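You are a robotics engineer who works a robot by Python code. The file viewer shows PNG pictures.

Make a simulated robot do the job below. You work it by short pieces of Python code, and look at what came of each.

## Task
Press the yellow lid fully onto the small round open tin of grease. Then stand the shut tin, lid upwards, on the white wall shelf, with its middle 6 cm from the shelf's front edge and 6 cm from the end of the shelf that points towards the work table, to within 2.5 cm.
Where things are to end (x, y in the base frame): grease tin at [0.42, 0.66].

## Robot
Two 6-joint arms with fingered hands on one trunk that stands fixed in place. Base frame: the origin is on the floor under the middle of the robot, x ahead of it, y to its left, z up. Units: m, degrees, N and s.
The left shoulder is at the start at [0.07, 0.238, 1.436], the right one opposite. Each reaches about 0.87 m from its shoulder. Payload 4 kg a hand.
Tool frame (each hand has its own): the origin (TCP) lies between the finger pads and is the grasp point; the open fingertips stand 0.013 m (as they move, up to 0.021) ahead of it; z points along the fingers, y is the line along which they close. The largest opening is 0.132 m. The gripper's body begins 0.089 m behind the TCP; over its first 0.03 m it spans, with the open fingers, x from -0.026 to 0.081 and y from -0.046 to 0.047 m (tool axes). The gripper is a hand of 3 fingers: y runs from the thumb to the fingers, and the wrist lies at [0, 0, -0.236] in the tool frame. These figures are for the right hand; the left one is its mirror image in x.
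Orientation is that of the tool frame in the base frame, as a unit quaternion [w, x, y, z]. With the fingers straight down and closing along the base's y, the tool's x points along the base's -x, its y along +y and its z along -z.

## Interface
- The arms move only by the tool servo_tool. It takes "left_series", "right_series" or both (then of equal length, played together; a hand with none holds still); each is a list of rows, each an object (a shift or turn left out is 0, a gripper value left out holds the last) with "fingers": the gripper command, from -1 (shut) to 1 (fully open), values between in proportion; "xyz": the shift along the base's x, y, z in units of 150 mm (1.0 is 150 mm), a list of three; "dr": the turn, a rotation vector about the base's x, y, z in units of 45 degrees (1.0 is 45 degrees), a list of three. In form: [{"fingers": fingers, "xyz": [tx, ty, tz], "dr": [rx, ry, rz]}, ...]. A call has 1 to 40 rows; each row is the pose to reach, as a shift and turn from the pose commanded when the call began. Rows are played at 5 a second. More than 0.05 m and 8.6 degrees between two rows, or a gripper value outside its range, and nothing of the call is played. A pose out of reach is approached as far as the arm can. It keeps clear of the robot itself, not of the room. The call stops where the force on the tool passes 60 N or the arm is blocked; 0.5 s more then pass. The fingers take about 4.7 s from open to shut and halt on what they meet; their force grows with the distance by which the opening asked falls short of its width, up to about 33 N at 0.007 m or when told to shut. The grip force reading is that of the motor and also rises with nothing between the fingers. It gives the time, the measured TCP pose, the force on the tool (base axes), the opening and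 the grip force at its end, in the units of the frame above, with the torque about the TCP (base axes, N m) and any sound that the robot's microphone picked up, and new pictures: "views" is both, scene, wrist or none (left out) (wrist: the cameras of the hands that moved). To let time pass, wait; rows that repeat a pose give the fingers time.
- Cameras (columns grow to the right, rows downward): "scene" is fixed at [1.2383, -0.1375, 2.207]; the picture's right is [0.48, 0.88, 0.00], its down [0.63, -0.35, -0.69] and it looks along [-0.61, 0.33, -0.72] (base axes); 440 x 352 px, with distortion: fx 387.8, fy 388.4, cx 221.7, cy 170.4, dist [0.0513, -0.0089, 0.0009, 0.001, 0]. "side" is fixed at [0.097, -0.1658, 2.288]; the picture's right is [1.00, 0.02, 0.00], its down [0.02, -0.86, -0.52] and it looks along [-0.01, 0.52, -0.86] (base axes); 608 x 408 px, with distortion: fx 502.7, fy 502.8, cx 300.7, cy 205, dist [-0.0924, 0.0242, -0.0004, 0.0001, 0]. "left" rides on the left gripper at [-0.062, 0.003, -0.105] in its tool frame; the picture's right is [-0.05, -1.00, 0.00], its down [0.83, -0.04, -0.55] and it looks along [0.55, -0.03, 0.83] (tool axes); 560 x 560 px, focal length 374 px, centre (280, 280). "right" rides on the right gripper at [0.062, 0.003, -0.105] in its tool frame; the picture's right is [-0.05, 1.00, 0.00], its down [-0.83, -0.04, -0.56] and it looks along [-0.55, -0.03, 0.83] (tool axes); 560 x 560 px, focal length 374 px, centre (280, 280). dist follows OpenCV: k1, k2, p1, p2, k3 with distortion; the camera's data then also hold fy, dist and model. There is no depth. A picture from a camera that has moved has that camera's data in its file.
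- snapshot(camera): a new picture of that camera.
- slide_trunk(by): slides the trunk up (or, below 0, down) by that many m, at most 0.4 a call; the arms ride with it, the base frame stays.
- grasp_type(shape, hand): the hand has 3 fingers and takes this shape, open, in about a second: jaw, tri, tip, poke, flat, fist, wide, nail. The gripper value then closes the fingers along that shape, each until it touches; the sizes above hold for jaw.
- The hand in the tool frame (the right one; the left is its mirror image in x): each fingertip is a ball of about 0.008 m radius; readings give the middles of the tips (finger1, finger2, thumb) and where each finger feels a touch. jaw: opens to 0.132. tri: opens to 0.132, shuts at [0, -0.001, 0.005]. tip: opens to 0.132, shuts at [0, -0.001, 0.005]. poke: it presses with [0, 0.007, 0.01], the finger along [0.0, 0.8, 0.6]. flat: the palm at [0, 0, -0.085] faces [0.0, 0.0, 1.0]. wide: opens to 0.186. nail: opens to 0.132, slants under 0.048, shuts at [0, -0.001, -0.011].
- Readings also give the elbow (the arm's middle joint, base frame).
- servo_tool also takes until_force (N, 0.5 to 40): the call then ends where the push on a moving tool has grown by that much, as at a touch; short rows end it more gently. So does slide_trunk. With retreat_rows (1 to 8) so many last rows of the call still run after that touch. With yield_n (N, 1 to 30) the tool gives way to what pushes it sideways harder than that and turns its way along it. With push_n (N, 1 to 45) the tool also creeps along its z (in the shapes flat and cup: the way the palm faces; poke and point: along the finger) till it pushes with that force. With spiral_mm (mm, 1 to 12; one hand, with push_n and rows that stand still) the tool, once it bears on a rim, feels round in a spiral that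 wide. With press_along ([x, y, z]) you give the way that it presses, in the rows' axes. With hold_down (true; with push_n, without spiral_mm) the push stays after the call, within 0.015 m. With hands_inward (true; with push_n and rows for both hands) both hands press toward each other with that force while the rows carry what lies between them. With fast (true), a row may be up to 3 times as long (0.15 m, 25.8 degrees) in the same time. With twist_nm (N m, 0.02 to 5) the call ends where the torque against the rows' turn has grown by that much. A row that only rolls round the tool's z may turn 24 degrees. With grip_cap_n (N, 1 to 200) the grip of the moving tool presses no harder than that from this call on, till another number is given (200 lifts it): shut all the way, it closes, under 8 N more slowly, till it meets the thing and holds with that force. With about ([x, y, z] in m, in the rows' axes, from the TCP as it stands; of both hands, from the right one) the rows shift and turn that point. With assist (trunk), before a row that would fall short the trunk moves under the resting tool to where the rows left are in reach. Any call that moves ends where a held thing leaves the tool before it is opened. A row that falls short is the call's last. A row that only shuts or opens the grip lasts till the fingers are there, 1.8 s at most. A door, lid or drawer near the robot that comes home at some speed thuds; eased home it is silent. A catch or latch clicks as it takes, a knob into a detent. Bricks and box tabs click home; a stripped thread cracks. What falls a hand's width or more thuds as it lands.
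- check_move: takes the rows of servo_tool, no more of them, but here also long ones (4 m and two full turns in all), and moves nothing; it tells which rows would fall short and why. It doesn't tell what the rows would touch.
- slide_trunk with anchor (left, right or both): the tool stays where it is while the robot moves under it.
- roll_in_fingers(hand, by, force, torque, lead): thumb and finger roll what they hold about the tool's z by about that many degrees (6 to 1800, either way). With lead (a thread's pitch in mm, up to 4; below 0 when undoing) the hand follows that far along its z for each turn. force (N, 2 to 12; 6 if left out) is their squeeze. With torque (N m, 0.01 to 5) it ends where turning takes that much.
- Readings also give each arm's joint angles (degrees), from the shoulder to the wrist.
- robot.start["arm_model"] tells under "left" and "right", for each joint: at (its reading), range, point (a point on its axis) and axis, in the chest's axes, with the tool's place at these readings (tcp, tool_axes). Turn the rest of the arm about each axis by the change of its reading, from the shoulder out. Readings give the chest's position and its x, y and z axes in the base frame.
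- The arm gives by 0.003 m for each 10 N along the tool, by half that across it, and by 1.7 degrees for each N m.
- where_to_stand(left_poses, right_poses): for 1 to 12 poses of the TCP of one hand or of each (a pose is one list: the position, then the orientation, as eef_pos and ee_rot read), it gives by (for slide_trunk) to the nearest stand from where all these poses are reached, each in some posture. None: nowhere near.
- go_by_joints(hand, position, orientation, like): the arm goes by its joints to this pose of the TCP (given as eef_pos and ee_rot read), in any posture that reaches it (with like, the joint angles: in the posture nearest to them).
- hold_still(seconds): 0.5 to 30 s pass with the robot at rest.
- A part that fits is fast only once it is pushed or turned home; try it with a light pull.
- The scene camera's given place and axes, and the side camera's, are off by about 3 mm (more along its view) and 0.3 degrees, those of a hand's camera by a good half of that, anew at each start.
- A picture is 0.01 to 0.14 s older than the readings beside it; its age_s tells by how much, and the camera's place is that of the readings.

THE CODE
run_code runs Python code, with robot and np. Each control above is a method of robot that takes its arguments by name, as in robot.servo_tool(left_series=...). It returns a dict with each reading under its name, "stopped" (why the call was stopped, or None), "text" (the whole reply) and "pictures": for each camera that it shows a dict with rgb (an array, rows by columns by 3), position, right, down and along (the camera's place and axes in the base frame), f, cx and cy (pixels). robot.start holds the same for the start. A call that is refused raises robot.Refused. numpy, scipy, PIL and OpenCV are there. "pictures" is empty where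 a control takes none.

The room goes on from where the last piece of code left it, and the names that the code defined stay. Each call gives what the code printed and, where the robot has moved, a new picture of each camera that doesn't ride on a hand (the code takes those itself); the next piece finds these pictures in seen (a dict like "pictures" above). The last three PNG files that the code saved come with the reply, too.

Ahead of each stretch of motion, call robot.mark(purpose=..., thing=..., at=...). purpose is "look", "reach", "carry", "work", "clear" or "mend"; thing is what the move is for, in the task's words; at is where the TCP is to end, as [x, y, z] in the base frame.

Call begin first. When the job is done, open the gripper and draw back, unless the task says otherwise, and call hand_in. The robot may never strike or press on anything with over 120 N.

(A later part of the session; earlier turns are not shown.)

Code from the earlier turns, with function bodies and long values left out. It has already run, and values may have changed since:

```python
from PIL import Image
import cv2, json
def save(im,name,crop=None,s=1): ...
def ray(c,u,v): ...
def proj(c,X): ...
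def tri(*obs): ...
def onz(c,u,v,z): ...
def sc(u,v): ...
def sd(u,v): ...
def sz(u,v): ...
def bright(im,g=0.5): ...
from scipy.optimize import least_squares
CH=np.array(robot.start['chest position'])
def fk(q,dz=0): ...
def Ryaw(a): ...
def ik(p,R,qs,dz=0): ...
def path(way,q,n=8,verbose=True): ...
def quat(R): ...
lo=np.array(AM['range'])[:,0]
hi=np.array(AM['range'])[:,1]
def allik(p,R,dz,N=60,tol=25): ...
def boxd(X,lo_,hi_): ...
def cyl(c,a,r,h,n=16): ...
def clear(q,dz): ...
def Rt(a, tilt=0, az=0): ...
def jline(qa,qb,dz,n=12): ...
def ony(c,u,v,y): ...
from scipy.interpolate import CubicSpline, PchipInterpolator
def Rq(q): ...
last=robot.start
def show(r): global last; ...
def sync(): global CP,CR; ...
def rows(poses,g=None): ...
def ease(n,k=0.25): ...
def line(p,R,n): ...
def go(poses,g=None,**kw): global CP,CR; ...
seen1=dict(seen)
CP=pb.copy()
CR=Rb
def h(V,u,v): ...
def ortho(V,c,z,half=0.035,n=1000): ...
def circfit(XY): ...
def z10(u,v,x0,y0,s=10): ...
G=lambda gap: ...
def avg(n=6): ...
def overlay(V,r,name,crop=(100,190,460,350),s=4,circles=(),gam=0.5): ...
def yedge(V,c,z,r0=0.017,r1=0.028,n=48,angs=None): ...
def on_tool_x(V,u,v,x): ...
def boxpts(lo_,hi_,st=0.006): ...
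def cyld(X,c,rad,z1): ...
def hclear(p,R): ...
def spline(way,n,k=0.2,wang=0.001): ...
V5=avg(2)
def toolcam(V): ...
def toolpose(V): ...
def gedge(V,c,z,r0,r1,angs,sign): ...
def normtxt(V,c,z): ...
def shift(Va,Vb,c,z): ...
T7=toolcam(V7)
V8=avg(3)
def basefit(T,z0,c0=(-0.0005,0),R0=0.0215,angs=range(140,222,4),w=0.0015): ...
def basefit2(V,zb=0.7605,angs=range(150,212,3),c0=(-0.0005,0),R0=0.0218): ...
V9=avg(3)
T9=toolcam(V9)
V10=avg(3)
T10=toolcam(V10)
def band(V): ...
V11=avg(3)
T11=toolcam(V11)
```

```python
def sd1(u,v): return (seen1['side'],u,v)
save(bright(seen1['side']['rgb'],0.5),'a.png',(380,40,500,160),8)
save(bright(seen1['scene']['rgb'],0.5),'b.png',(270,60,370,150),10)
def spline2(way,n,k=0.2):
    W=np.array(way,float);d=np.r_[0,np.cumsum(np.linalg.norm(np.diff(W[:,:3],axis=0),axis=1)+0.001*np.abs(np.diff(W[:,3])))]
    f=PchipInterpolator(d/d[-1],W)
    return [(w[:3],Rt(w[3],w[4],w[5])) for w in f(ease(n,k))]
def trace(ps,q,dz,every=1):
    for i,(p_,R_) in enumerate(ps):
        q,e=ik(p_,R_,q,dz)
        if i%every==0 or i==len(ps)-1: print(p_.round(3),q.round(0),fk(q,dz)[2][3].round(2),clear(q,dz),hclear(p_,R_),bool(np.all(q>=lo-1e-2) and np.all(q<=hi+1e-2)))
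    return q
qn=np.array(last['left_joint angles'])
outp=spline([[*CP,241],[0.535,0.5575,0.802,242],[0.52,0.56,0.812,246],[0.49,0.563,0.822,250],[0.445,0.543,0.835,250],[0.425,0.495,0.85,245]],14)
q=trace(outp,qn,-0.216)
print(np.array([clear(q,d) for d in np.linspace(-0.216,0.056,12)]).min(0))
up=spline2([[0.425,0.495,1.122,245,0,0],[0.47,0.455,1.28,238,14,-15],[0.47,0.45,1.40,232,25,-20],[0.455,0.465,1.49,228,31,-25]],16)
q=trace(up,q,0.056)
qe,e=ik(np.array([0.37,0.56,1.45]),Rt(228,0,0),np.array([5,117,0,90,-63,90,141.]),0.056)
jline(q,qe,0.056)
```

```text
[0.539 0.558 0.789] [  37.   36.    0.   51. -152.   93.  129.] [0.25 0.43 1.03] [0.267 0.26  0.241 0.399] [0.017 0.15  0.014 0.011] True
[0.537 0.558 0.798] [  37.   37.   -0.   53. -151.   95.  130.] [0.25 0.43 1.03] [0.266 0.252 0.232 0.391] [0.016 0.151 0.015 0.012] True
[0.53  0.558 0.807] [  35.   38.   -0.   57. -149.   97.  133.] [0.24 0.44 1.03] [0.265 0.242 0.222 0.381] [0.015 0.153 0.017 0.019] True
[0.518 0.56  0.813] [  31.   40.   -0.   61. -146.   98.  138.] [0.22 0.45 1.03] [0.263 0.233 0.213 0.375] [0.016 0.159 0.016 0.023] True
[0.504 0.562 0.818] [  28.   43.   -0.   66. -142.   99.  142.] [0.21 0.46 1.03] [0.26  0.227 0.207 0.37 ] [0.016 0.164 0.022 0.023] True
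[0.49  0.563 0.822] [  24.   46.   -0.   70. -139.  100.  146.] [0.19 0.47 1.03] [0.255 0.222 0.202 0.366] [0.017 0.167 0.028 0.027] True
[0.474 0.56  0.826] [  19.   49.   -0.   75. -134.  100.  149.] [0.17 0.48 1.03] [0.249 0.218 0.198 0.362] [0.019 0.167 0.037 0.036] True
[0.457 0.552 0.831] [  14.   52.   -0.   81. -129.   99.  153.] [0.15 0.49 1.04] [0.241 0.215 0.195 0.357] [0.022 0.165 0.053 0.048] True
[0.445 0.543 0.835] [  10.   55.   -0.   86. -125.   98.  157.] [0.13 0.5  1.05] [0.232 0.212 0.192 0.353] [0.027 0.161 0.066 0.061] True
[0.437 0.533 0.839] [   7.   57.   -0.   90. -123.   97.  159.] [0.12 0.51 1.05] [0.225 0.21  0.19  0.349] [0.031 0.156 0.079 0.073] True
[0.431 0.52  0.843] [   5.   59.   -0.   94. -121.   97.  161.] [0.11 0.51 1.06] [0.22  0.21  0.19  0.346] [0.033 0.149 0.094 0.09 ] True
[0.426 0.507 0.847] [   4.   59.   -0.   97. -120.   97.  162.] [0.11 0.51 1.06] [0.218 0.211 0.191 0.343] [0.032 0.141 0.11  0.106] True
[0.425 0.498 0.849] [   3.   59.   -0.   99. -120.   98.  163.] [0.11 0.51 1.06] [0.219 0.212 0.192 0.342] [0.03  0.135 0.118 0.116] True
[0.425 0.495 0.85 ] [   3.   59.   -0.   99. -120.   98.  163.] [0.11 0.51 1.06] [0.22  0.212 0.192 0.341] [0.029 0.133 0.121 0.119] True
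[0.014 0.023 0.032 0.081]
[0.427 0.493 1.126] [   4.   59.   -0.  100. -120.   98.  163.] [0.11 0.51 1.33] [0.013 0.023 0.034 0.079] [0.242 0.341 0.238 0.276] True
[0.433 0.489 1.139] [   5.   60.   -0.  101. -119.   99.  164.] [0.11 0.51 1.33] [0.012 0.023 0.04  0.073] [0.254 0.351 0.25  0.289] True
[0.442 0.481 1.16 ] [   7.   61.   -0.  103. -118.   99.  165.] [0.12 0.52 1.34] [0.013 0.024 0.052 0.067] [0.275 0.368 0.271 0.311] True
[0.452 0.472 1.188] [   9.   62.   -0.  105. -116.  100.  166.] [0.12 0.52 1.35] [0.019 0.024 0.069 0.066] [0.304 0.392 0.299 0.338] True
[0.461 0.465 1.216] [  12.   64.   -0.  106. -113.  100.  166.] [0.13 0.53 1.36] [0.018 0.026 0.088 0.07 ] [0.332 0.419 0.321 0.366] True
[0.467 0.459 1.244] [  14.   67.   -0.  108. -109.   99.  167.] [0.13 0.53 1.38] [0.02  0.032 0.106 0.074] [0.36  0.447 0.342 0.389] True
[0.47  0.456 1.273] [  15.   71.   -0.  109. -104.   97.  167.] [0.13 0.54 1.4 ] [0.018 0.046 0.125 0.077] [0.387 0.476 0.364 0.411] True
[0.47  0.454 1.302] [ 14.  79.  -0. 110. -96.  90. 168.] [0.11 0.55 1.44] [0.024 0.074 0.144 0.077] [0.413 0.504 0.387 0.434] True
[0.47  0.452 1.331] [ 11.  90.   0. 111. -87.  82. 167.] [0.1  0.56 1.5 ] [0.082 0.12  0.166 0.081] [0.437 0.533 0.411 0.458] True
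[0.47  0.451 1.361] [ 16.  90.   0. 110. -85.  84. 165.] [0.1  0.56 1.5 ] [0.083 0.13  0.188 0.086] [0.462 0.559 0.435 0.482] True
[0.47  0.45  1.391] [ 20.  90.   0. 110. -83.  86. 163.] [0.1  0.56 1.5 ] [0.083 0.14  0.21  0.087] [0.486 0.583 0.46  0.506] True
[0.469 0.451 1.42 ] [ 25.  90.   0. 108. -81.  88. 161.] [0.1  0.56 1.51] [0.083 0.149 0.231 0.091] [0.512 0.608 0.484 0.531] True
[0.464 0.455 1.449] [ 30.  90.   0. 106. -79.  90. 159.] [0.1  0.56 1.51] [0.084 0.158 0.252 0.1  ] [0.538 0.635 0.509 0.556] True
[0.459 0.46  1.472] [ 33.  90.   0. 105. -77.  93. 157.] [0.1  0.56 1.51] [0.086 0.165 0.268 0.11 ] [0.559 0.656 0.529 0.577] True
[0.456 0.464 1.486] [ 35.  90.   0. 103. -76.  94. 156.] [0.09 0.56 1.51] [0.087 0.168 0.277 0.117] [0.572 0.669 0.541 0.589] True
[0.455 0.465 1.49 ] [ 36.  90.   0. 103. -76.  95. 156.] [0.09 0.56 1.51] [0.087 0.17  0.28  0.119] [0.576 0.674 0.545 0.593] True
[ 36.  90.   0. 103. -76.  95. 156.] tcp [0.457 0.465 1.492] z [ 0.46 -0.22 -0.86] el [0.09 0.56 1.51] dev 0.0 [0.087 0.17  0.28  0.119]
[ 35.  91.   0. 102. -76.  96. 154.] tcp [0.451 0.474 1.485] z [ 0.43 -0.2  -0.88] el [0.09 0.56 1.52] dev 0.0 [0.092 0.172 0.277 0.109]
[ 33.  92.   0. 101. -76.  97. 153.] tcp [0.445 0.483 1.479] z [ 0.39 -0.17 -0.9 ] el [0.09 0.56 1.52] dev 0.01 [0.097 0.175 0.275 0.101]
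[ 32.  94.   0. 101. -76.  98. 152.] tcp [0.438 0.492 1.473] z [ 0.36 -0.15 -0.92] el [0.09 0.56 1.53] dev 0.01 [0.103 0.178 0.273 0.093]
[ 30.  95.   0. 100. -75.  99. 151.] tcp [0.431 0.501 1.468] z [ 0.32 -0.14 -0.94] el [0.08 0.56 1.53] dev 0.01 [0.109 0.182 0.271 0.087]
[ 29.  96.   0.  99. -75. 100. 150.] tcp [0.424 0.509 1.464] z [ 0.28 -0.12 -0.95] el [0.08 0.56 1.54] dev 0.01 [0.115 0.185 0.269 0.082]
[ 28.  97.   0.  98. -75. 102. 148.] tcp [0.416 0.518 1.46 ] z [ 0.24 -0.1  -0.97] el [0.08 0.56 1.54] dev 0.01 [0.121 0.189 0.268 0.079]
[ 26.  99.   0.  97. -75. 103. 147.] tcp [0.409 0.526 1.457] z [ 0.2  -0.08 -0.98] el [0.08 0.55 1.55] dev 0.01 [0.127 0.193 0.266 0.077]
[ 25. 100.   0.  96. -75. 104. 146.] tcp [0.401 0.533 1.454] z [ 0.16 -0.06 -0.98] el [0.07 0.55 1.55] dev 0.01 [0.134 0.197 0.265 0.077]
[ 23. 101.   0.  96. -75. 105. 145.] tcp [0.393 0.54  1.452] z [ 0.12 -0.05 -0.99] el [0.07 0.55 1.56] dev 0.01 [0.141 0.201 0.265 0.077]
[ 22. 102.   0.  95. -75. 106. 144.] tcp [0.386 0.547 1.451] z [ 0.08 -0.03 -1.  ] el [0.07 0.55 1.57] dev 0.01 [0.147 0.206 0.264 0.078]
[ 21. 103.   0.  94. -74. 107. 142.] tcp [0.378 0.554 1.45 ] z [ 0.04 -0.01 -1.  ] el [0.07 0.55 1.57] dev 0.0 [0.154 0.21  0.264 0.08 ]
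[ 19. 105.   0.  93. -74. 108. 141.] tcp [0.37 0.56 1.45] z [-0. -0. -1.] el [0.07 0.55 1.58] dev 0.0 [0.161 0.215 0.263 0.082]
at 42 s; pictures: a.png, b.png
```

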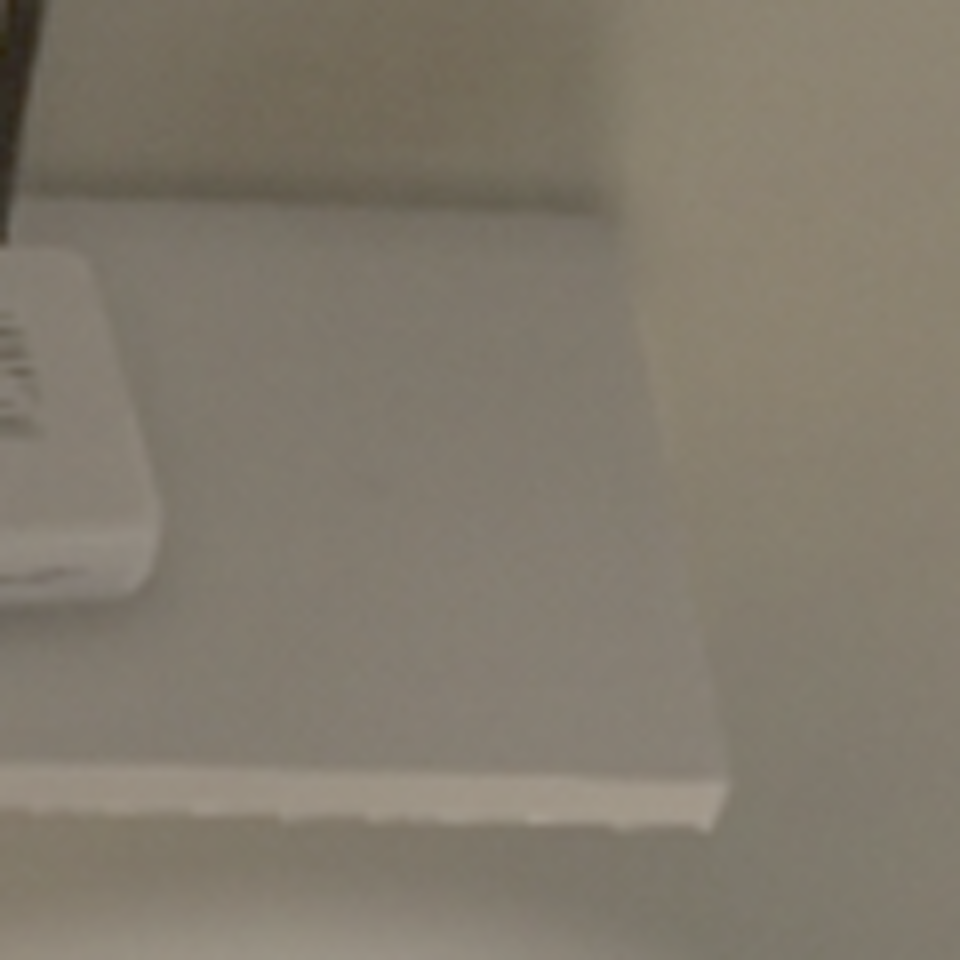

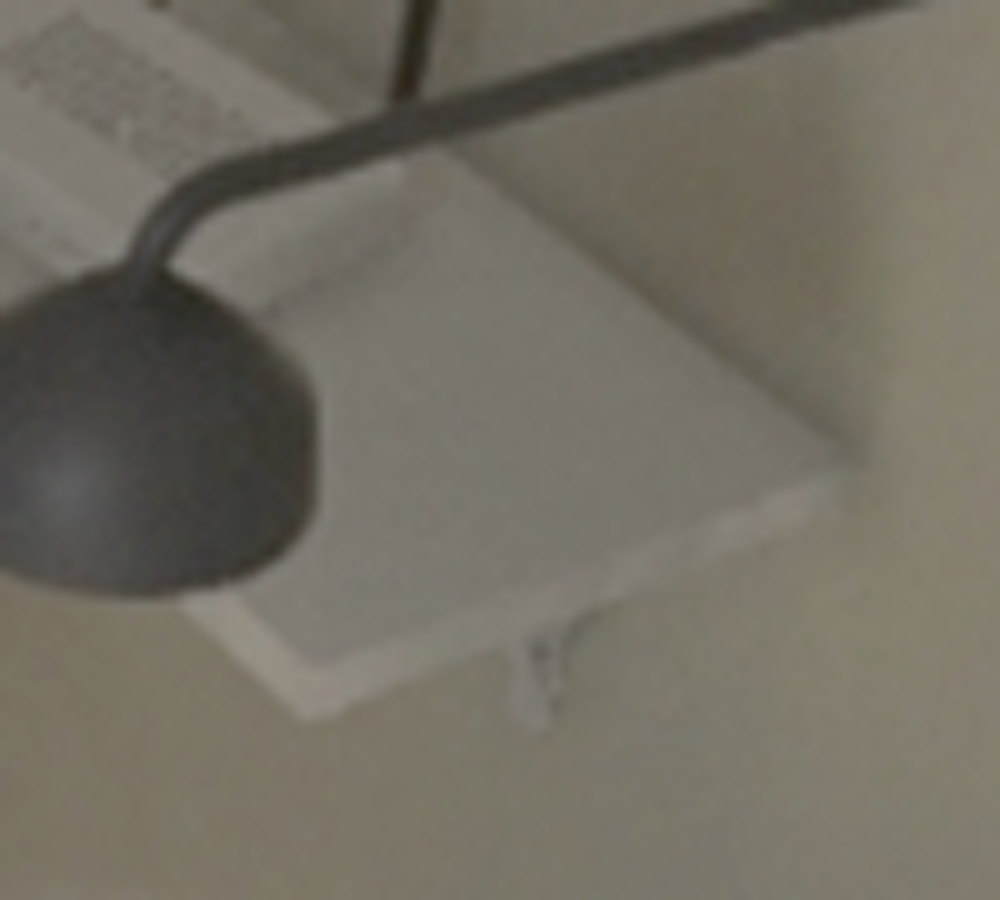

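```python
print('corner',tri((seen1['side'],*z10(730,778,380,40,8)),(seen1['scene'],*z10(312,668,270,60,10))))
for z in (1.345,1.35,1.355): print(onz(seen1['side'],*z10(730,778,380,40,8),z),onz(seen1['side'],*z10(158,575,380,40,8),z))
outp=spline([[*CP,241],[0.535,0.5575,0.802,242],[0.52,0.56,0.812,246],[0.49,0.563,0.822,250],[0.445,0.543,0.838,250],[0.41,0.48,0.865,242]],15)
q=trace(outp,qn,-0.216,2)
for dz in (-0.25,-0.28,-0.31):
    q,e=ik(*outp[-1],q,dz);print(dz,q.round(1),e)
for pe in ([0.39,0.45,1.06],[0.38,0.44,1.08],[0.40,0.46,1.05]):
    qe,e=ik(np.array(pe),Ryaw(235),np.array([0,135,0,105,-45,80,150.]),-0.31);print(pe,e)
    jline(q,qe,-0.31,10)
    print(np.array([clear(qe,d) for d in np.linspace(-0.31,0.04,20)]).min(0))
```

```text
corner (array([0.4796, 0.5821, 1.3706]), [0.0034, 0.0034])
[0.49128966 0.60750469 1.345     ] [0.3232568  0.68311721 1.345     ]
[0.48919905 0.60340445 1.35      ] [0.32205713 0.67861606 1.35      ]
[0.48710843 0.59930422 1.355     ] [0.32085747 0.67411491 1.355     ]
[0.539 0.558 0.789] [  37.   36.    0.   51. -152.   93.  129.] [0.25 0.43 1.03] [0.267 0.26  0.241 0.399] [0.017 0.15  0.014 0.011] True
[0.53  0.558 0.807] [  35.   38.    0.   57. -149.   97.  133.] [0.24 0.44 1.03] [0.265 0.242 0.222 0.381] [0.015 0.153 0.017 0.019] True
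[0.502 0.562 0.818] [  27.   43.    0.   66. -142.   99.  143.] [0.2  0.46 1.03] [0.259 0.226 0.206 0.37 ] [0.016 0.164 0.022 0.024] True
[0.47  0.558 0.829] [  18.   50.    0.   77. -133.  100.  150.] [0.16 0.48 1.03] [0.247 0.216 0.196 0.359] [0.019 0.167 0.041 0.038] True
[0.442 0.54  0.84 ] [   9.   56.    0.   88. -124.   98.  158.] [0.13 0.5  1.05] [0.227 0.208 0.188 0.348] [0.029 0.161 0.07  0.065] True
[0.424 0.518 0.851] [   3.   62.    0.   96. -118.   95.  163.] [0.11 0.52 1.07] [0.206 0.203 0.183 0.338] [0.04  0.153 0.1   0.095] True
[0.412 0.491 0.861] [  -1.   65.   -0.  103. -114.   94.  166.] [0.1  0.53 1.09] [0.192 0.203 0.184 0.331] [0.044 0.143 0.133 0.13 ] True
[0.41  0.48  0.865] [  -1.   65.   -0.  105. -114.   95.  166.] [0.1  0.53 1.09] [0.192 0.203 0.185 0.328] [0.048 0.14  0.146 0.143] True
-0.25 [  -0.5   71.2   -0.   107.1 -108.2   95.   168.3] 1.0771793845225275e-08
-0.28 [   0.7   76.2   -0.   108.3 -102.9   95.   169.9] 1.1017457000270151e-08
-0.31 [  2.7  80.3  -0.  109.  -98.3  95.8 170.8] 2.946447687751053e-08
[0.39, 0.45, 1.06] 6.956914150440643e-08
[  3.  80.  -0. 109. -98.  96. 171.] tcp [0.41  0.48  0.865] z [-0.  0. -1.] el [0.1  0.55 1.07] dev 0.0 [0.2   0.201 0.185 0.328]
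[  3.  84.  -0. 109. -94.  95. 170.] tcp [0.409 0.483 0.885] z [-0.  0. -1.] el [0.1  0.56 1.1 ] dev 0.01 [0.177 0.179 0.166 0.308]
[  4.  88.  -0. 109. -90.  94. 169.] tcp [0.408 0.484 0.905] z [-0.  0. -1.] el [0.1  0.56 1.12] dev 0.01 [0.152 0.156 0.148 0.288]
[  4.  93.  -0. 109. -86.  93. 168.] tcp [0.406 0.484 0.925] z [-0.  0. -1.] el [0.1  0.56 1.14] dev 0.01 [0.127 0.133 0.131 0.268]
[  5.  97.  -0. 109. -82.  92. 167.] tcp [0.404 0.483 0.945] z [-0.  0. -1.] el [0.1  0.56 1.17] dev 0.02 [0.101 0.111 0.116 0.248]
[  5. 101.  -0. 109. -78.  92. 166.] tcp [0.402 0.481 0.965] z [-0.  0. -1.] el [0.1  0.55 1.19] dev 0.02 [0.076 0.09  0.102 0.229]
[  5. 105.  -0. 109. -74.  91. 165.] tcp [0.4   0.477 0.985] z [-0.01  0.   -1.  ] el [0.09 0.55 1.21] dev 0.02 [0.054 0.071 0.091 0.211]
[  6. 109.  -0. 109. -70.  90. 164.] tcp [0.398 0.472 1.005] z [-0.01  0.   -1.  ] el [0.09 0.54 1.23] dev 0.01 [0.038 0.055 0.083 0.194]
[  6. 113.  -0. 109. -66.  89. 163.] tcp [0.395 0.466 1.024] z [-0.  0. -1.] el [0.09 0.53 1.25] dev 0.01 [0.04  0.043 0.078 0.178]
[  7. 117.  -0. 109. -62.  88. 162.] tcp [0.393 0.459 1.042] z [-0.  0. -1.] el [0.08 0.52 1.27] dev 0.01 [0.042 0.038 0.077 0.164]
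[  7. 121.   0. 109. -58.  87. 161.] tcp [0.39 0.45 1.06] z [-0.  0. -1.] el [0.08 0.51 1.29] dev 0.0 [0.042 0.041 0.08  0.153]
[0.014 0.038 0.077 0.084]
[0.38, 0.44, 1.08] 2.3260787965159646e-08
[  3.  80.  -0. 109. -98.  96. 171.] tcp [0.41  0.48  0.865] z [-0.  0. -1.] el [0.1  0.55 1.07] dev 0.0 [0.2   0.201 0.185 0.328]
[  3.  85.  -0. 109. -94.  95. 170.] tcp [0.409 0.482 0.888] z [-0.  0. -1.] el [0.1  0.56 1.1 ] dev 0.01 [0.175 0.177 0.164 0.306]
[  4.  89.  -0. 109. -90.  94. 169.] tcp [0.407 0.483 0.91 ] z [-0.  0. -1.] el [0.1  0.56 1.12] dev 0.01 [0.148 0.152 0.144 0.283]
[  5.  93.  -0. 109. -85.  94. 168.] tcp [0.405 0.483 0.933] z [-0.  0. -1.] el [0.1  0.56 1.15] dev 0.02 [0.121 0.128 0.126 0.261]
[  6.  98.  -0. 109. -81.  93. 167.] tcp [0.403 0.481 0.955] z [-0.  0. -1.] el [0.1  0.56 1.17] dev 0.02 [0.094 0.104 0.11  0.239]
[  6. 102.  -0. 109. -77.  92. 166.] tcp [0.4   0.477 0.977] z [-0.  0. -1.] el [0.09 0.55 1.2 ] dev 0.02 [0.068 0.082 0.096 0.218]
[  7. 106.  -0. 109. -72.  92. 165.] tcp [0.396 0.473 0.999] z [-0.  0. -1.] el [0.09 0.55 1.22] dev 0.02 [0.046 0.063 0.086 0.199]
[  8. 111.  -0. 109. -68.  91. 164.] tcp [0.393 0.466 1.02 ] z [-0.  0. -1.] el [0.09 0.54 1.24] dev 0.02 [0.036 0.048 0.079 0.181]
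[  8. 115.  -0. 109. -64.  90. 163.] tcp [0.389 0.459 1.041] z [-0.  0. -1.] el [0.08 0.53 1.26] dev 0.01 [0.039 0.039 0.077 0.165]
[  9. 119.  -0. 110. -60.  89. 162.] tcp [0.384 0.45  1.061] z [-0.  0. -1.] el [0.08 0.52 1.29] dev 0.01 [0.04  0.039 0.08  0.152]
[ 10. 124.  -0. 110. -55.  89. 161.] tcp [0.38 0.44 1.08] z [-0.  0. -1.] el [0.07 0.5  1.31] dev 0.0 [0.039 0.047 0.087 0.143]
[0.02  0.047 0.087 0.094]
[0.4, 0.46, 1.05] 3.099914675703762e-08
[  3.  80.  -0. 109. -98.  96. 171.] tcp [0.41  0.48  0.865] z [-0.  0. -1.] el [0.1  0.55 1.07] dev 0.0 [0.2   0.201 0.185 0.328]
[  3.  84.  -0. 109. -94.  95. 170.] tcp [0.409 0.484 0.883] z [-0.  0. -1.] el [0.1  0.56 1.1 ] dev 0.01 [0.177 0.18  0.167 0.31 ]
[  3.  88.  -0. 109. -90.  94. 168.] tcp [0.407 0.486 0.902] z [-0.01  0.   -1.  ] el [0.1  0.56 1.12] dev 0.01 [0.153 0.157 0.15  0.291]
[  3.  92.  -0. 108. -87.  93. 167.] tcp [0.406 0.488 0.92 ] z [-0.01  0.   -1.  ] el [0.1  0.56 1.14] dev 0.01 [0.128 0.135 0.133 0.272]
[  3.  97.  -0. 108. -83.  92. 166.] tcp [0.405 0.488 0.939] z [-0.01  0.   -1.  ] el [0.1  0.56 1.17] dev 0.02 [0.102 0.113 0.118 0.253]
[  4. 101.  -0. 108. -79.  91. 165.] tcp [0.404 0.486 0.958] z [-0.01  0.   -1.  ] el [0.1  0.55 1.19] dev 0.02 [0.077 0.092 0.104 0.235]
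[  4. 105.  -0. 108. -75.  90. 164.] tcp [0.403 0.483 0.977] z [-0.01  0.   -1.  ] el [0.1  0.55 1.21] dev 0.02 [0.054 0.073 0.091 0.217]
[  4. 109.  -0. 107. -71.  89. 163.] tcp [0.402 0.48  0.996] z [-0.01  0.   -1.  ] el [0.09 0.54 1.23] dev 0.01 [0.039 0.056 0.082 0.2  ]
[  4. 113.  -0. 107. -67.  88. 161.] tcp [0.401 0.474 1.014] z [-0.01  0.   -1.  ] el [0.09 0.53 1.25] dev 0.01 [0.04  0.044 0.075 0.184]
[  4. 117.  -0. 107. -63.  87. 160.] tcp [0.4   0.468 1.032] z [-0.  0. -1.] el [0.09 0.52 1.27] dev 0.01 [0.042 0.038 0.072 0.169]
[  4. 121.   0. 107. -59.  86. 159.] tcp [0.4  0.46 1.05] z [-0.  0. -1.] el [0.09 0.51 1.29] dev 0.0 [0.042 0.039 0.073 0.157]
[0.014 0.035 0.067 0.074]
at 42 s; pictures: none, as the robot has not moved
```

```python
SH=([-0.34,0.597,1.328],[0.49,0.83,1.355])
outp=spline([[*CP,241],[0.535,0.5575,0.802,242],[0.52,0.56,0.812,246],[0.49,0.563,0.822,250],[0.45,0.545,0.838,250],[0.428,0.50,0.86,244]],16)
q=trace(outp,qn,-0.216,5)
q,e=ik(*outp[-1],q,-0.31);print(q.round(1))
pe=np.array([0.41,0.44,1.10]);Re=Ryaw(238)
qe,e=ik(pe,Re,np.array([0,135,0,105,-45,80,150.]),-0.31);jline(q,qe,-0.31,10)
print(np.array([clear(qe,d) for d in np.linspace(-0.31,0.04,20)]).min(0))
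hc=np.array([hclear(*x) for x in outp]).min(0);print(hc)
c=robot.check_move(left_series=rows(outp));print(c['text'])
if 'every row is in reach' in c['text'] and hc.min()>0.009:
    r=go(outp,-1,views='wrist');V12=r['pictures']['left'];print(shift(T11,toolcam(V12),(0,0),-0.005))
    if not r['stopped']:
        show(robot.slide_trunk(by=-0.094,anchor='left'));V13=avg(2);print(shift(T11,toolcam(V13),(0,0),-0.005))
        save(bright(V13['rgb'],0.7),'a.png',None,2)
```

```text
[0.54  0.558 0.788] [  37.   36.    0.   51. -152.   93.  129.] [0.25 0.43 1.03] [0.268 0.26  0.24  0.4  ] [0.017 0.15  0.014 0.011] True
[0.501 0.562 0.818] [  27.   43.    0.   67. -142.   99.  143.] [0.2  0.46 1.03] [0.259 0.226 0.206 0.37 ] [0.016 0.165 0.023 0.024] True
[0.444 0.538 0.842] [  10.   56.    0.   88. -124.   98.  158.] [0.13 0.5  1.05] [0.228 0.206 0.186 0.346] [0.027 0.159 0.072 0.066] True
[0.428 0.5   0.86 ] [   5.   60.   -0.   98. -119.   99.  161.] [0.11 0.51 1.06] [0.215 0.201 0.181 0.331] [0.032 0.139 0.118 0.115] True
[  11.5   69.    -0.   102.5 -108.1  105.7  166.2]
[  11.   69.   -0.  103. -108.  106.  166.] tcp [0.428 0.5   0.86 ] z [-0.  0. -1.] el [0.12 0.54 1.02] dev 0.0 [0.249 0.201 0.181 0.331]
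[  10.   76.   -0.  102. -102.  103.  165.] tcp [0.421 0.51  0.884] z [-0.  0. -1.] el [0.11 0.55 1.05] dev 0.02 [0.215 0.175 0.155 0.305]
[  9.  82.  -0. 102. -96. 101. 164.] tcp [0.416 0.517 0.909] z [-0.  0. -1.] el [0.11 0.56 1.09] dev 0.03 [0.181 0.149 0.129 0.28 ]
[  8.  89.  -0. 102. -89.  99. 163.] tcp [0.411 0.52  0.935] z [-0.01  0.   -1.  ] el [0.1  0.56 1.12] dev 0.04 [0.144 0.125 0.105 0.253]
[  7.  95.  -0. 102. -83.  97. 162.] tcp [0.407 0.519 0.961] z [-0.01  0.   -1.  ] el [0.1  0.56 1.16] dev 0.05 [0.106 0.102 0.082 0.227]
[  6. 102.  -0. 102. -77.  94. 161.] tcp [0.404 0.514 0.987] z [-0.01 -0.   -1.  ] el [0.09 0.55 1.2 ] dev 0.05 [0.069 0.075 0.063 0.202]
[  5. 108.  -0. 102. -71.  92. 160.] tcp [0.402 0.506 1.013] z [-0.01 -0.   -1.  ] el [0.09 0.54 1.23] dev 0.05 [0.039 0.047 0.05  0.178]
[  4. 115.  -0. 102. -64.  90. 159.] tcp [0.402 0.494 1.037] z [-0.01 -0.   -1.  ] el [0.09 0.53 1.26] dev 0.04 [0.04  0.031 0.046 0.156]
[  3. 122.  -0. 102. -58.  88. 158.] tcp [0.403 0.479 1.06 ] z [-0.01 -0.   -1.  ] el [0.09 0.51 1.3 ] dev 0.03 [0.041 0.032 0.051 0.14 ]
[  2. 128.  -0. 102. -52.  85. 157.] tcp [0.406 0.461 1.081] z [-0.01 -0.   -1.  ] el [0.09 0.49 1.33] dev 0.02 [0.037 0.051 0.066 0.13 ]
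[  1. 135.   0. 102. -46.  83. 156.] tcp [0.41 0.44 1.1 ] z [-0.  0. -1.] el [0.09 0.47 1.35] dev 0.0 [0.058 0.076 0.087 0.13 ]
[0.058 0.076 0.087 0.096]
[0.015 0.139 0.014 0.011]
every row is in reach
left fingertips at the last pose, as now bent (base frame): [[0.445, 0.477, 0.87], [0.456, 0.498, 0.87], [0.402, 0.511, 0.871]]
time_s: 46.0
left_eef_pos: [0.4282, 0.4983, 0.8584]
left_ee_rot: [-0.001, 0.847, 0.531, -0.003]
left_wrist_force: [0.2, 0.2, -0.5]
left_wrist_torque: [-0.01, 0.03, -0.01]
left_finger_gap: 0.036
left_grip_force: 4.9
left_shape: nail
left_fingertips: [[-0.0124, 0.0248, -0.0111], [0.0115, 0.0262, -0.0103], [0.0004, -0.0279, -0.0126]]
left_touch: [[-0.0076, 0.0209, -0.0052], [0.008, 0.0213, -0.0062], [0.0046, -0.022, -0.0043]]
left_joint angles: [4.3, 60.0, 0.0, 99.1, -119.0, 99.1, 162.0]
left_elbow: [0.1106, 0.5169, 1.0633]
left joints allow a turn about the tool's z of: [330.0, -10.0]
trunk travel left (down, up): [-0.666, 0.274]
chest position: [0.0033, 0.0016, 1.2198]
stopped None
(0.825, array([ 0.05, -0.01]), array([ 0.996, -0.002, -0.002,  0.997], dtype=float32))
time_s: 48.0
left_eef_pos: [0.4288, 0.4993, 0.8588]
left_ee_rot: [-0.001, 0.847, 0.531, -0.003]
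left_wrist_force: [-0.7, 0.2, 0.0]
left_wrist_torque: [0.03, 0.02, 0.02]
left_finger_gap: 0.0356
left_grip_force: 4.8
left_shape: nail
left_fingertips: [[-0.0124, 0.0248, -0.0111], [0.012, 0.0263, -0.0109], [0.0004, -0.0279, -0.0126]]
left_touch: [[-0.0085, 0.021, -0.0046], [0.0077, 0.0221, -0.0044], [0.0038, -0.0217, -0.0037]]
left_joint angles: [11.4, 69.2, 0.0, 103.1, -107.7, 105.9, 166.8]
left_elbow: [0.1202, 0.5347, 1.0192]
trunk travel left (down, up): [-0.572, 0.368]
chest position: [0.0039, 0.0013, 1.1257]
stopped None
(0.824, array([-0.05,  0.38]), array([ 0.965,  0.015, -0.007,  0.994], dtype=float32))
at 48 s; pictures: scene, side, a.png
```

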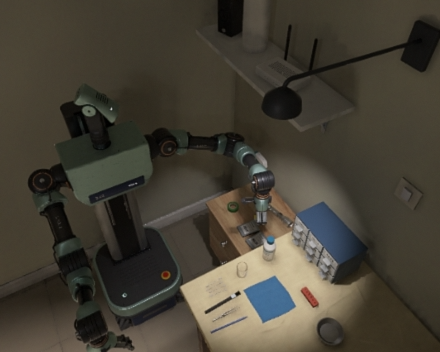

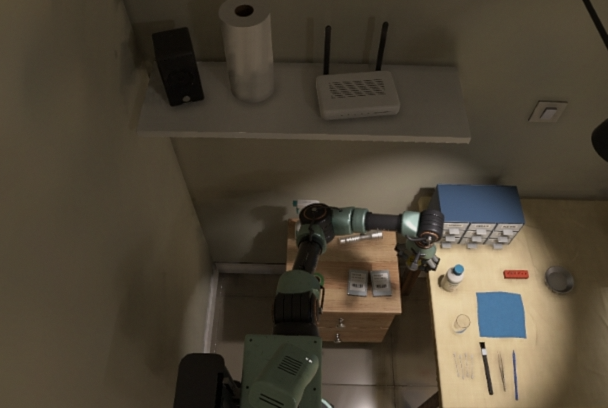

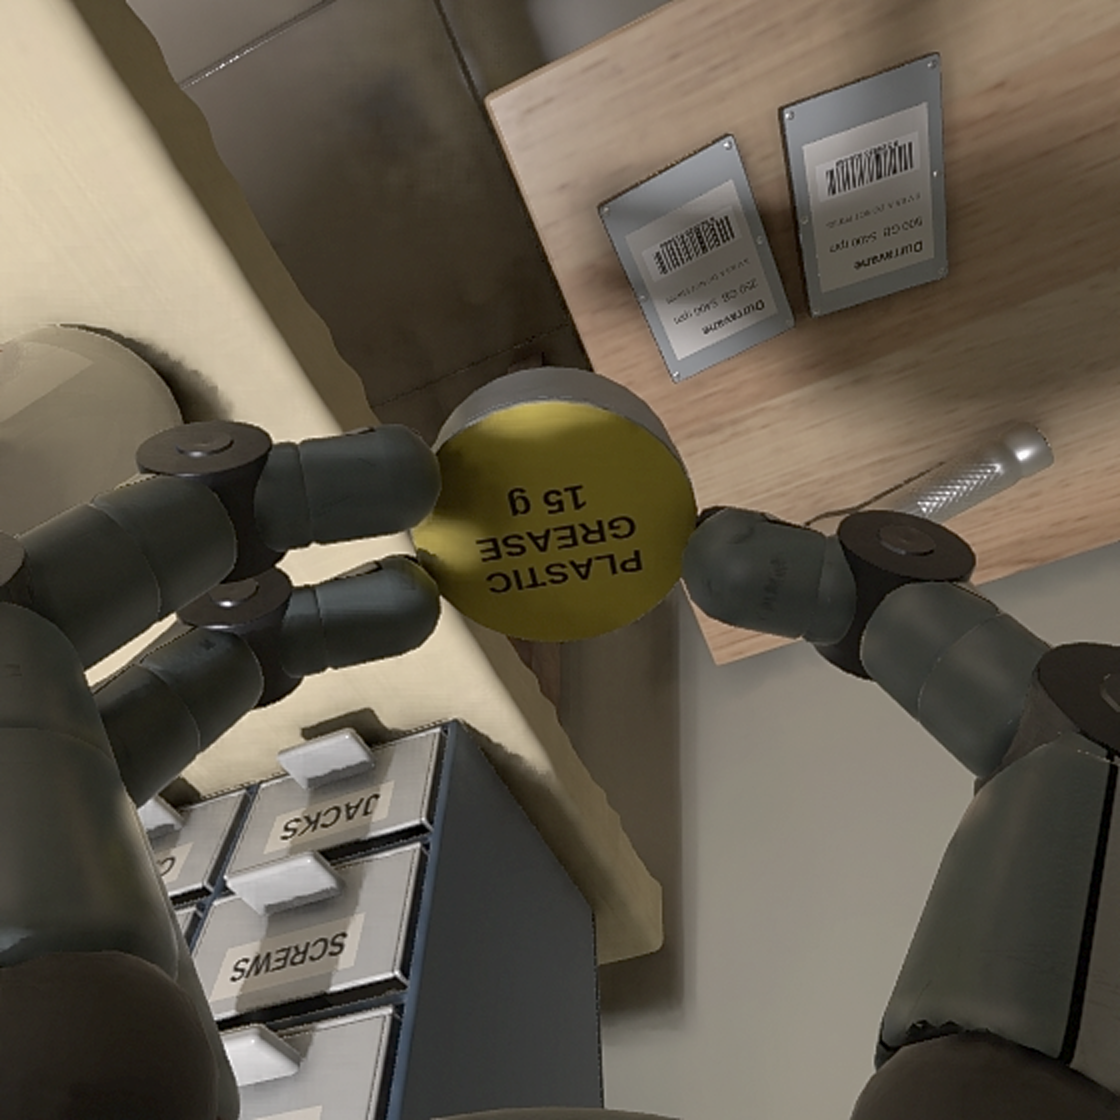

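```python
V14=avg(3)
def cr(V): return cv2.resize(bright(V['rgb'],0.55)[170:335,180:380],None,fx=4,fy=4,interpolation=cv2.INTER_CUBIC)
Image.fromarray(np.vstack([np.hstack([cr(V8),cr(V11)]),np.hstack([cr(V12),cr(V14)])])).save('a.png')
print(shift(toolcam(V13),toolcam(V14),(0,0),-0.005),shift(toolcam(V12),toolcam(V14),(0,0),-0.005),shift(toolcam(V5),toolcam(V14),(0,0),-0.005))
def lidpose(V):
    T=toolcam(V);E=yedge(T,(0,0),-0.005,r0=0.019,r1=0.026,angs=list(range(135,255,4))+list(range(-60,40,4)))
    uv=proj(T,np.c_[E,np.full(len(E),-0.005)]);Rs=np.array([ray(T,u,v)[1] for u,v in uv]);o=T['position']
    def f(x):
        n=np.array([x[3],x[4],1.]);c=x[:3];t=((c-o)@n)/(Rs@n);return np.linalg.norm(o+Rs*t[:,None]-c,axis=1)-0.0223
    s=least_squares(f,[0,0,-0.005,0,0],loss='cauchy',f_scale=1e-4,x_scale=[1e-3]*3+[.03]*2);return s.x[:3].round(4),np.degrees(s.x[3:]).round(1)
for n_,V in (('5',V5),('8',V8),('11',V11),('12',V12),('14',V14)): print(n_,lidpose(V))
```

```text
(0.999, array([-0.,  0.]), array([ 1., -0., -0.,  1.], dtype=float32)) (0.988, array([-0.11,  0.39]), array([ 0.971,  0.016, -0.003,  0.995], dtype=float32)) (0.934, array([0.16, 0.44]), array([ 0.981,  0.021, -0.023,  0.996], dtype=float32))
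5 (array([ 0.0003,  0.0003, -0.0041]), array([0.8, 1.3]))
8 (array([-0.0001,  0.0006, -0.0049]), array([-0.8,  1.8]))
11 (array([ 0.0003,  0.0004, -0.0046]), array([0.5, 2.5]))
12 (array([-0.0006,  0.0006, -0.0066]), array([-0.3,  4.2]))
14 (array([-0.0001,  0.0008, -0.0053]), array([-2.1,  1.5]))
at 48 s; pictures: a.png
```

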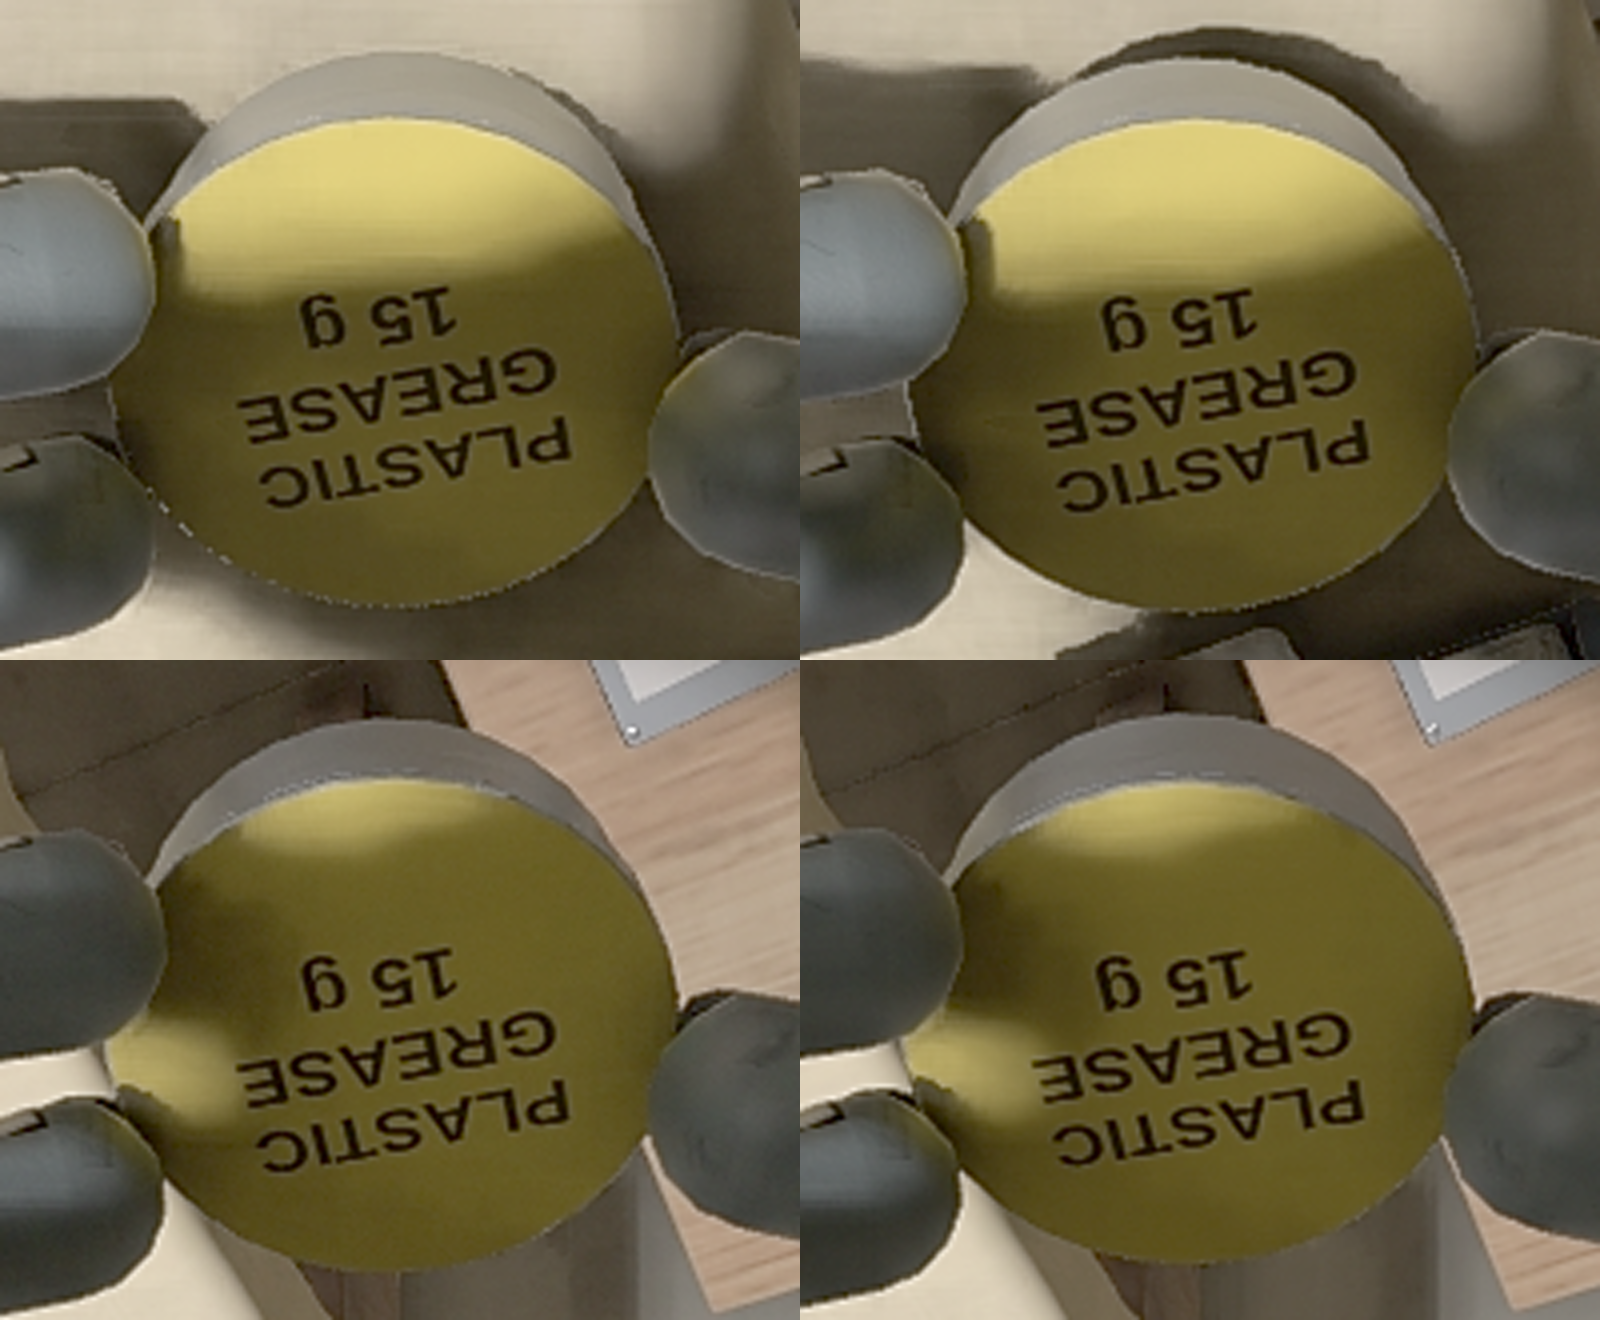

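```python
r=robot.go_by_joints(hand='left',position=pe.tolist(),orientation=quat(Re),like=qe.round(2).tolist());show(r);CP=pe.copy();CR=Re
V15=avg(3);print(shift(toolcam(V14),toolcam(V15),(0,0),-0.005),lidpose(V15))
Image.fromarray(np.hstack([cr(V14),cr(V15)])).save('a.png')
save(bright(V15['rgb'],0.7),'b.png',None,2)
```

```text
time_s: 51.1
left_eef_pos: [0.4094, 0.4398, 1.1009]
left_ee_rot: [0.001, 0.875, 0.483, -0.003]
left_wrist_force: [-1.4, 0.5, -0.6]
left_wrist_torque: [0.03, 0.02, 0.0]
left_finger_gap: 0.036
left_grip_force: 4.8
left_shape: nail
left_fingertips: [[-0.0124, 0.0248, -0.0111], [0.0121, 0.0258, -0.0111], [0.0004, -0.0279, -0.0126]]
left_touch: [[-0.0083, 0.0215, -0.0053], [0.008, 0.0219, -0.0056], [0.0051, -0.022, -0.004]]
left_joint angles: [2.0, 134.6, 0.0, 101.9, -45.5, 83.8, 156.3]
left_elbow: [0.092, 0.4657, 1.3529]
trunk travel left (down, up): [-0.572, 0.368]
chest position: [0.0029, 0.0014, 1.1273]
stopped None
(0.834, array([ 0.2 , -0.08]), array([ 0.985, -0.01 , -0.013,  0.992], dtype=float32)) (array([-0.0003,  0.0007, -0.0054]), array([-1.7,  1.1]))
at 51 s; pictures: scene, side, a.png, b.png
```

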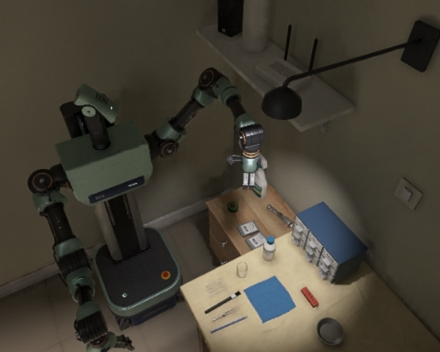

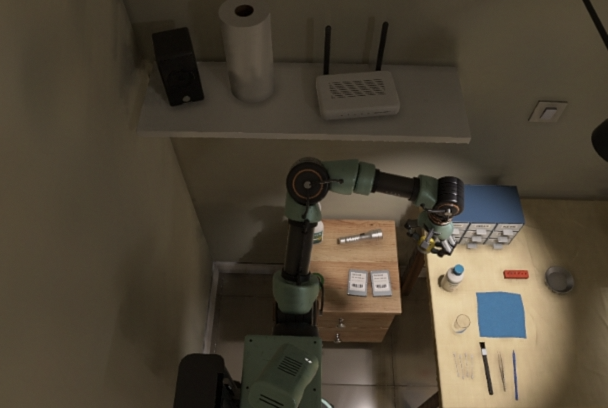

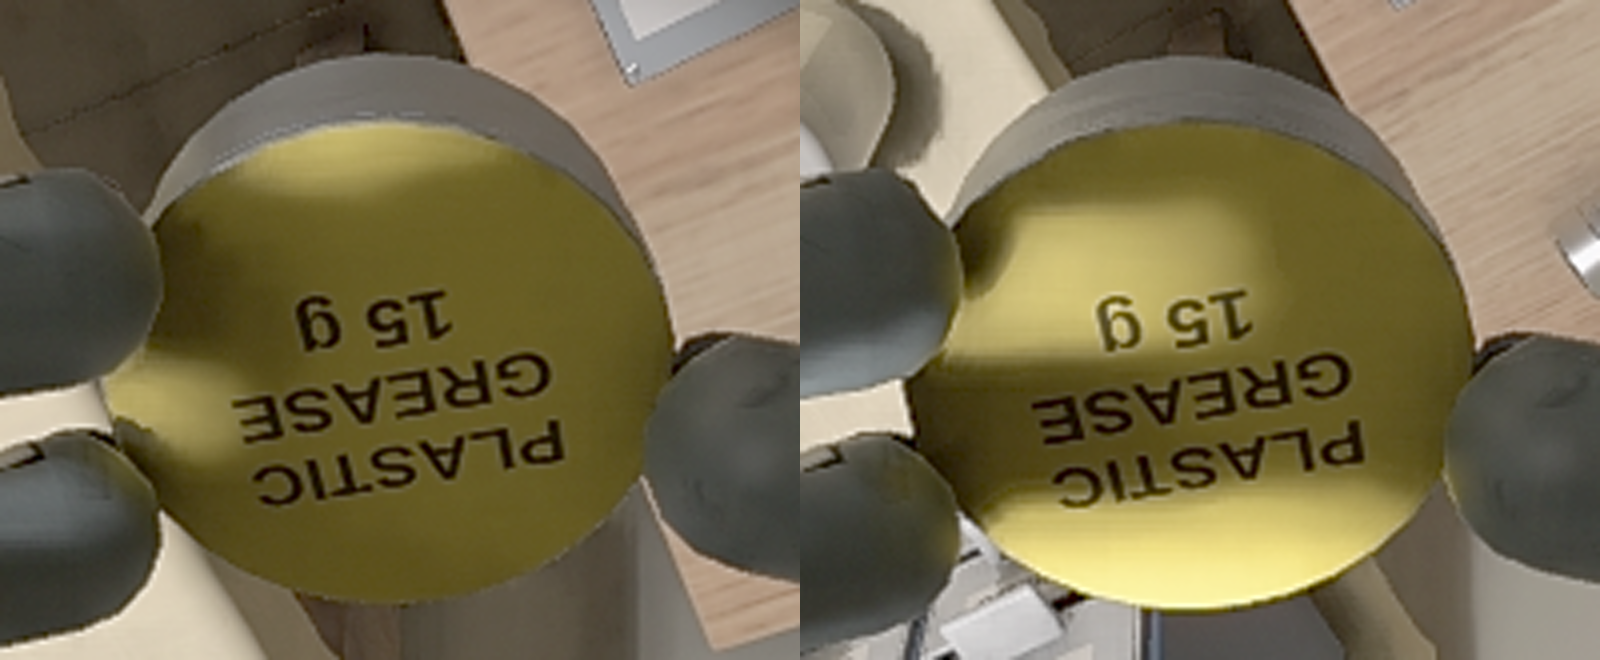

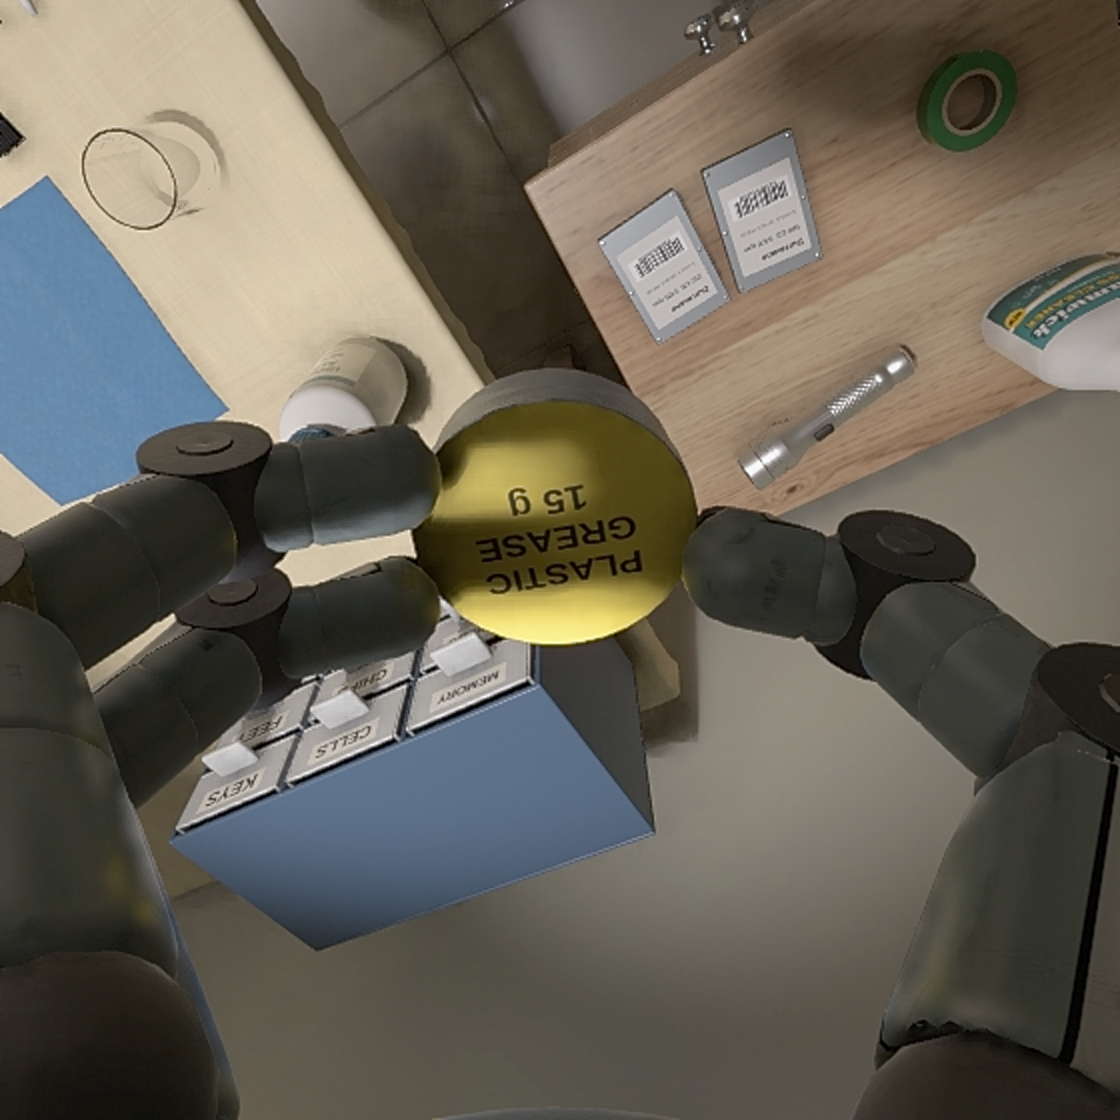

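```python
show(robot.slide_trunk(by=0.315));CP=CP+[0,0,0.315]
V16=avg(2);print(lidpose(V16))
ps=spline([[*CP,238],[0.416,0.57,1.412,236],[0.42,0.645,1.40,235],[0.42,0.66,1.385,235]],13)
q=trace(ps,np.array(last['left_joint angles']),last['chest position'][2]-CH[2],3)
print(robot.check_move(left_series=rows(ps))['text'])
save(bright(V16['rgb'],0.7),'a.png',None,2)
```

```text
time_s: 55.5
left_eef_pos: [0.4097, 0.4411, 1.4146]
left_ee_rot: [-0.001, 0.875, 0.484, -0.001]
left_wrist_force: [0.5, 0.0, -0.1]
left_wrist_torque: [0.01, 0.05, 0.0]
left_finger_gap: 0.036
left_grip_force: 4.8
left_shape: nail
left_fingertips: [[-0.0124, 0.0248, -0.0111], [0.0121, 0.0258, -0.0111], [0.0004, -0.0279, -0.0126]]
left_touch: [[-0.0076, 0.0203, -0.0052], [0.0077, 0.0216, -0.0045], [0.0054, -0.0222, -0.0045]]
left_joint angles: [2.3, 134.6, 0.0, 102.1, -45.7, 83.7, 156.5]
left_elbow: [0.091, 0.4652, 1.6664]
trunk travel left (down, up): [-0.887, 0.053]
chest position: [0.0043, 0.0018, 1.4401]
stopped None
(array([ 0.0004,  0.0006, -0.004 ]), array([-0.1,  1.3]))
[0.41  0.444 1.415] [  2. 134.  -0. 101. -46.  84. 156.] [0.09 0.47 1.67] [0.268 0.283 0.263 0.103] [0.529 0.613 0.522 0.565] True
[0.413 0.499 1.414] [  1. 128.   0.  94. -52.  89. 150.] [0.1  0.49 1.64] [0.236 0.261 0.241 0.059] [0.527 0.619 0.507 0.551] True
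[0.416 0.564 1.412] [ -2. 124.   0.  82. -56.  93. 140.] [0.11 0.5  1.62] [0.216 0.24  0.225 0.044] [0.53  0.631 0.493 0.54 ] True
[0.42  0.63  1.404] [-10. 123.   0.  67. -56.  93. 126.] [0.13 0.51 1.61] [0.204 0.227 0.216 0.036] [0.53  0.643 0.481 0.53 ] True
[0.42  0.66  1.385] [-15. 122.   0.  61. -55.  91. 121.] [0.14 0.51 1.6 ] [0.19  0.212 0.196 0.017] [0.518 0.637 0.461 0.511] True
every row is in reach
left fingertips at the last pose, as now bent (base frame): [[0.434, 0.636, 1.396], [0.448, 0.655, 1.396], [0.397, 0.676, 1.397]]
at 55 s; pictures: scene, side, a.png
```

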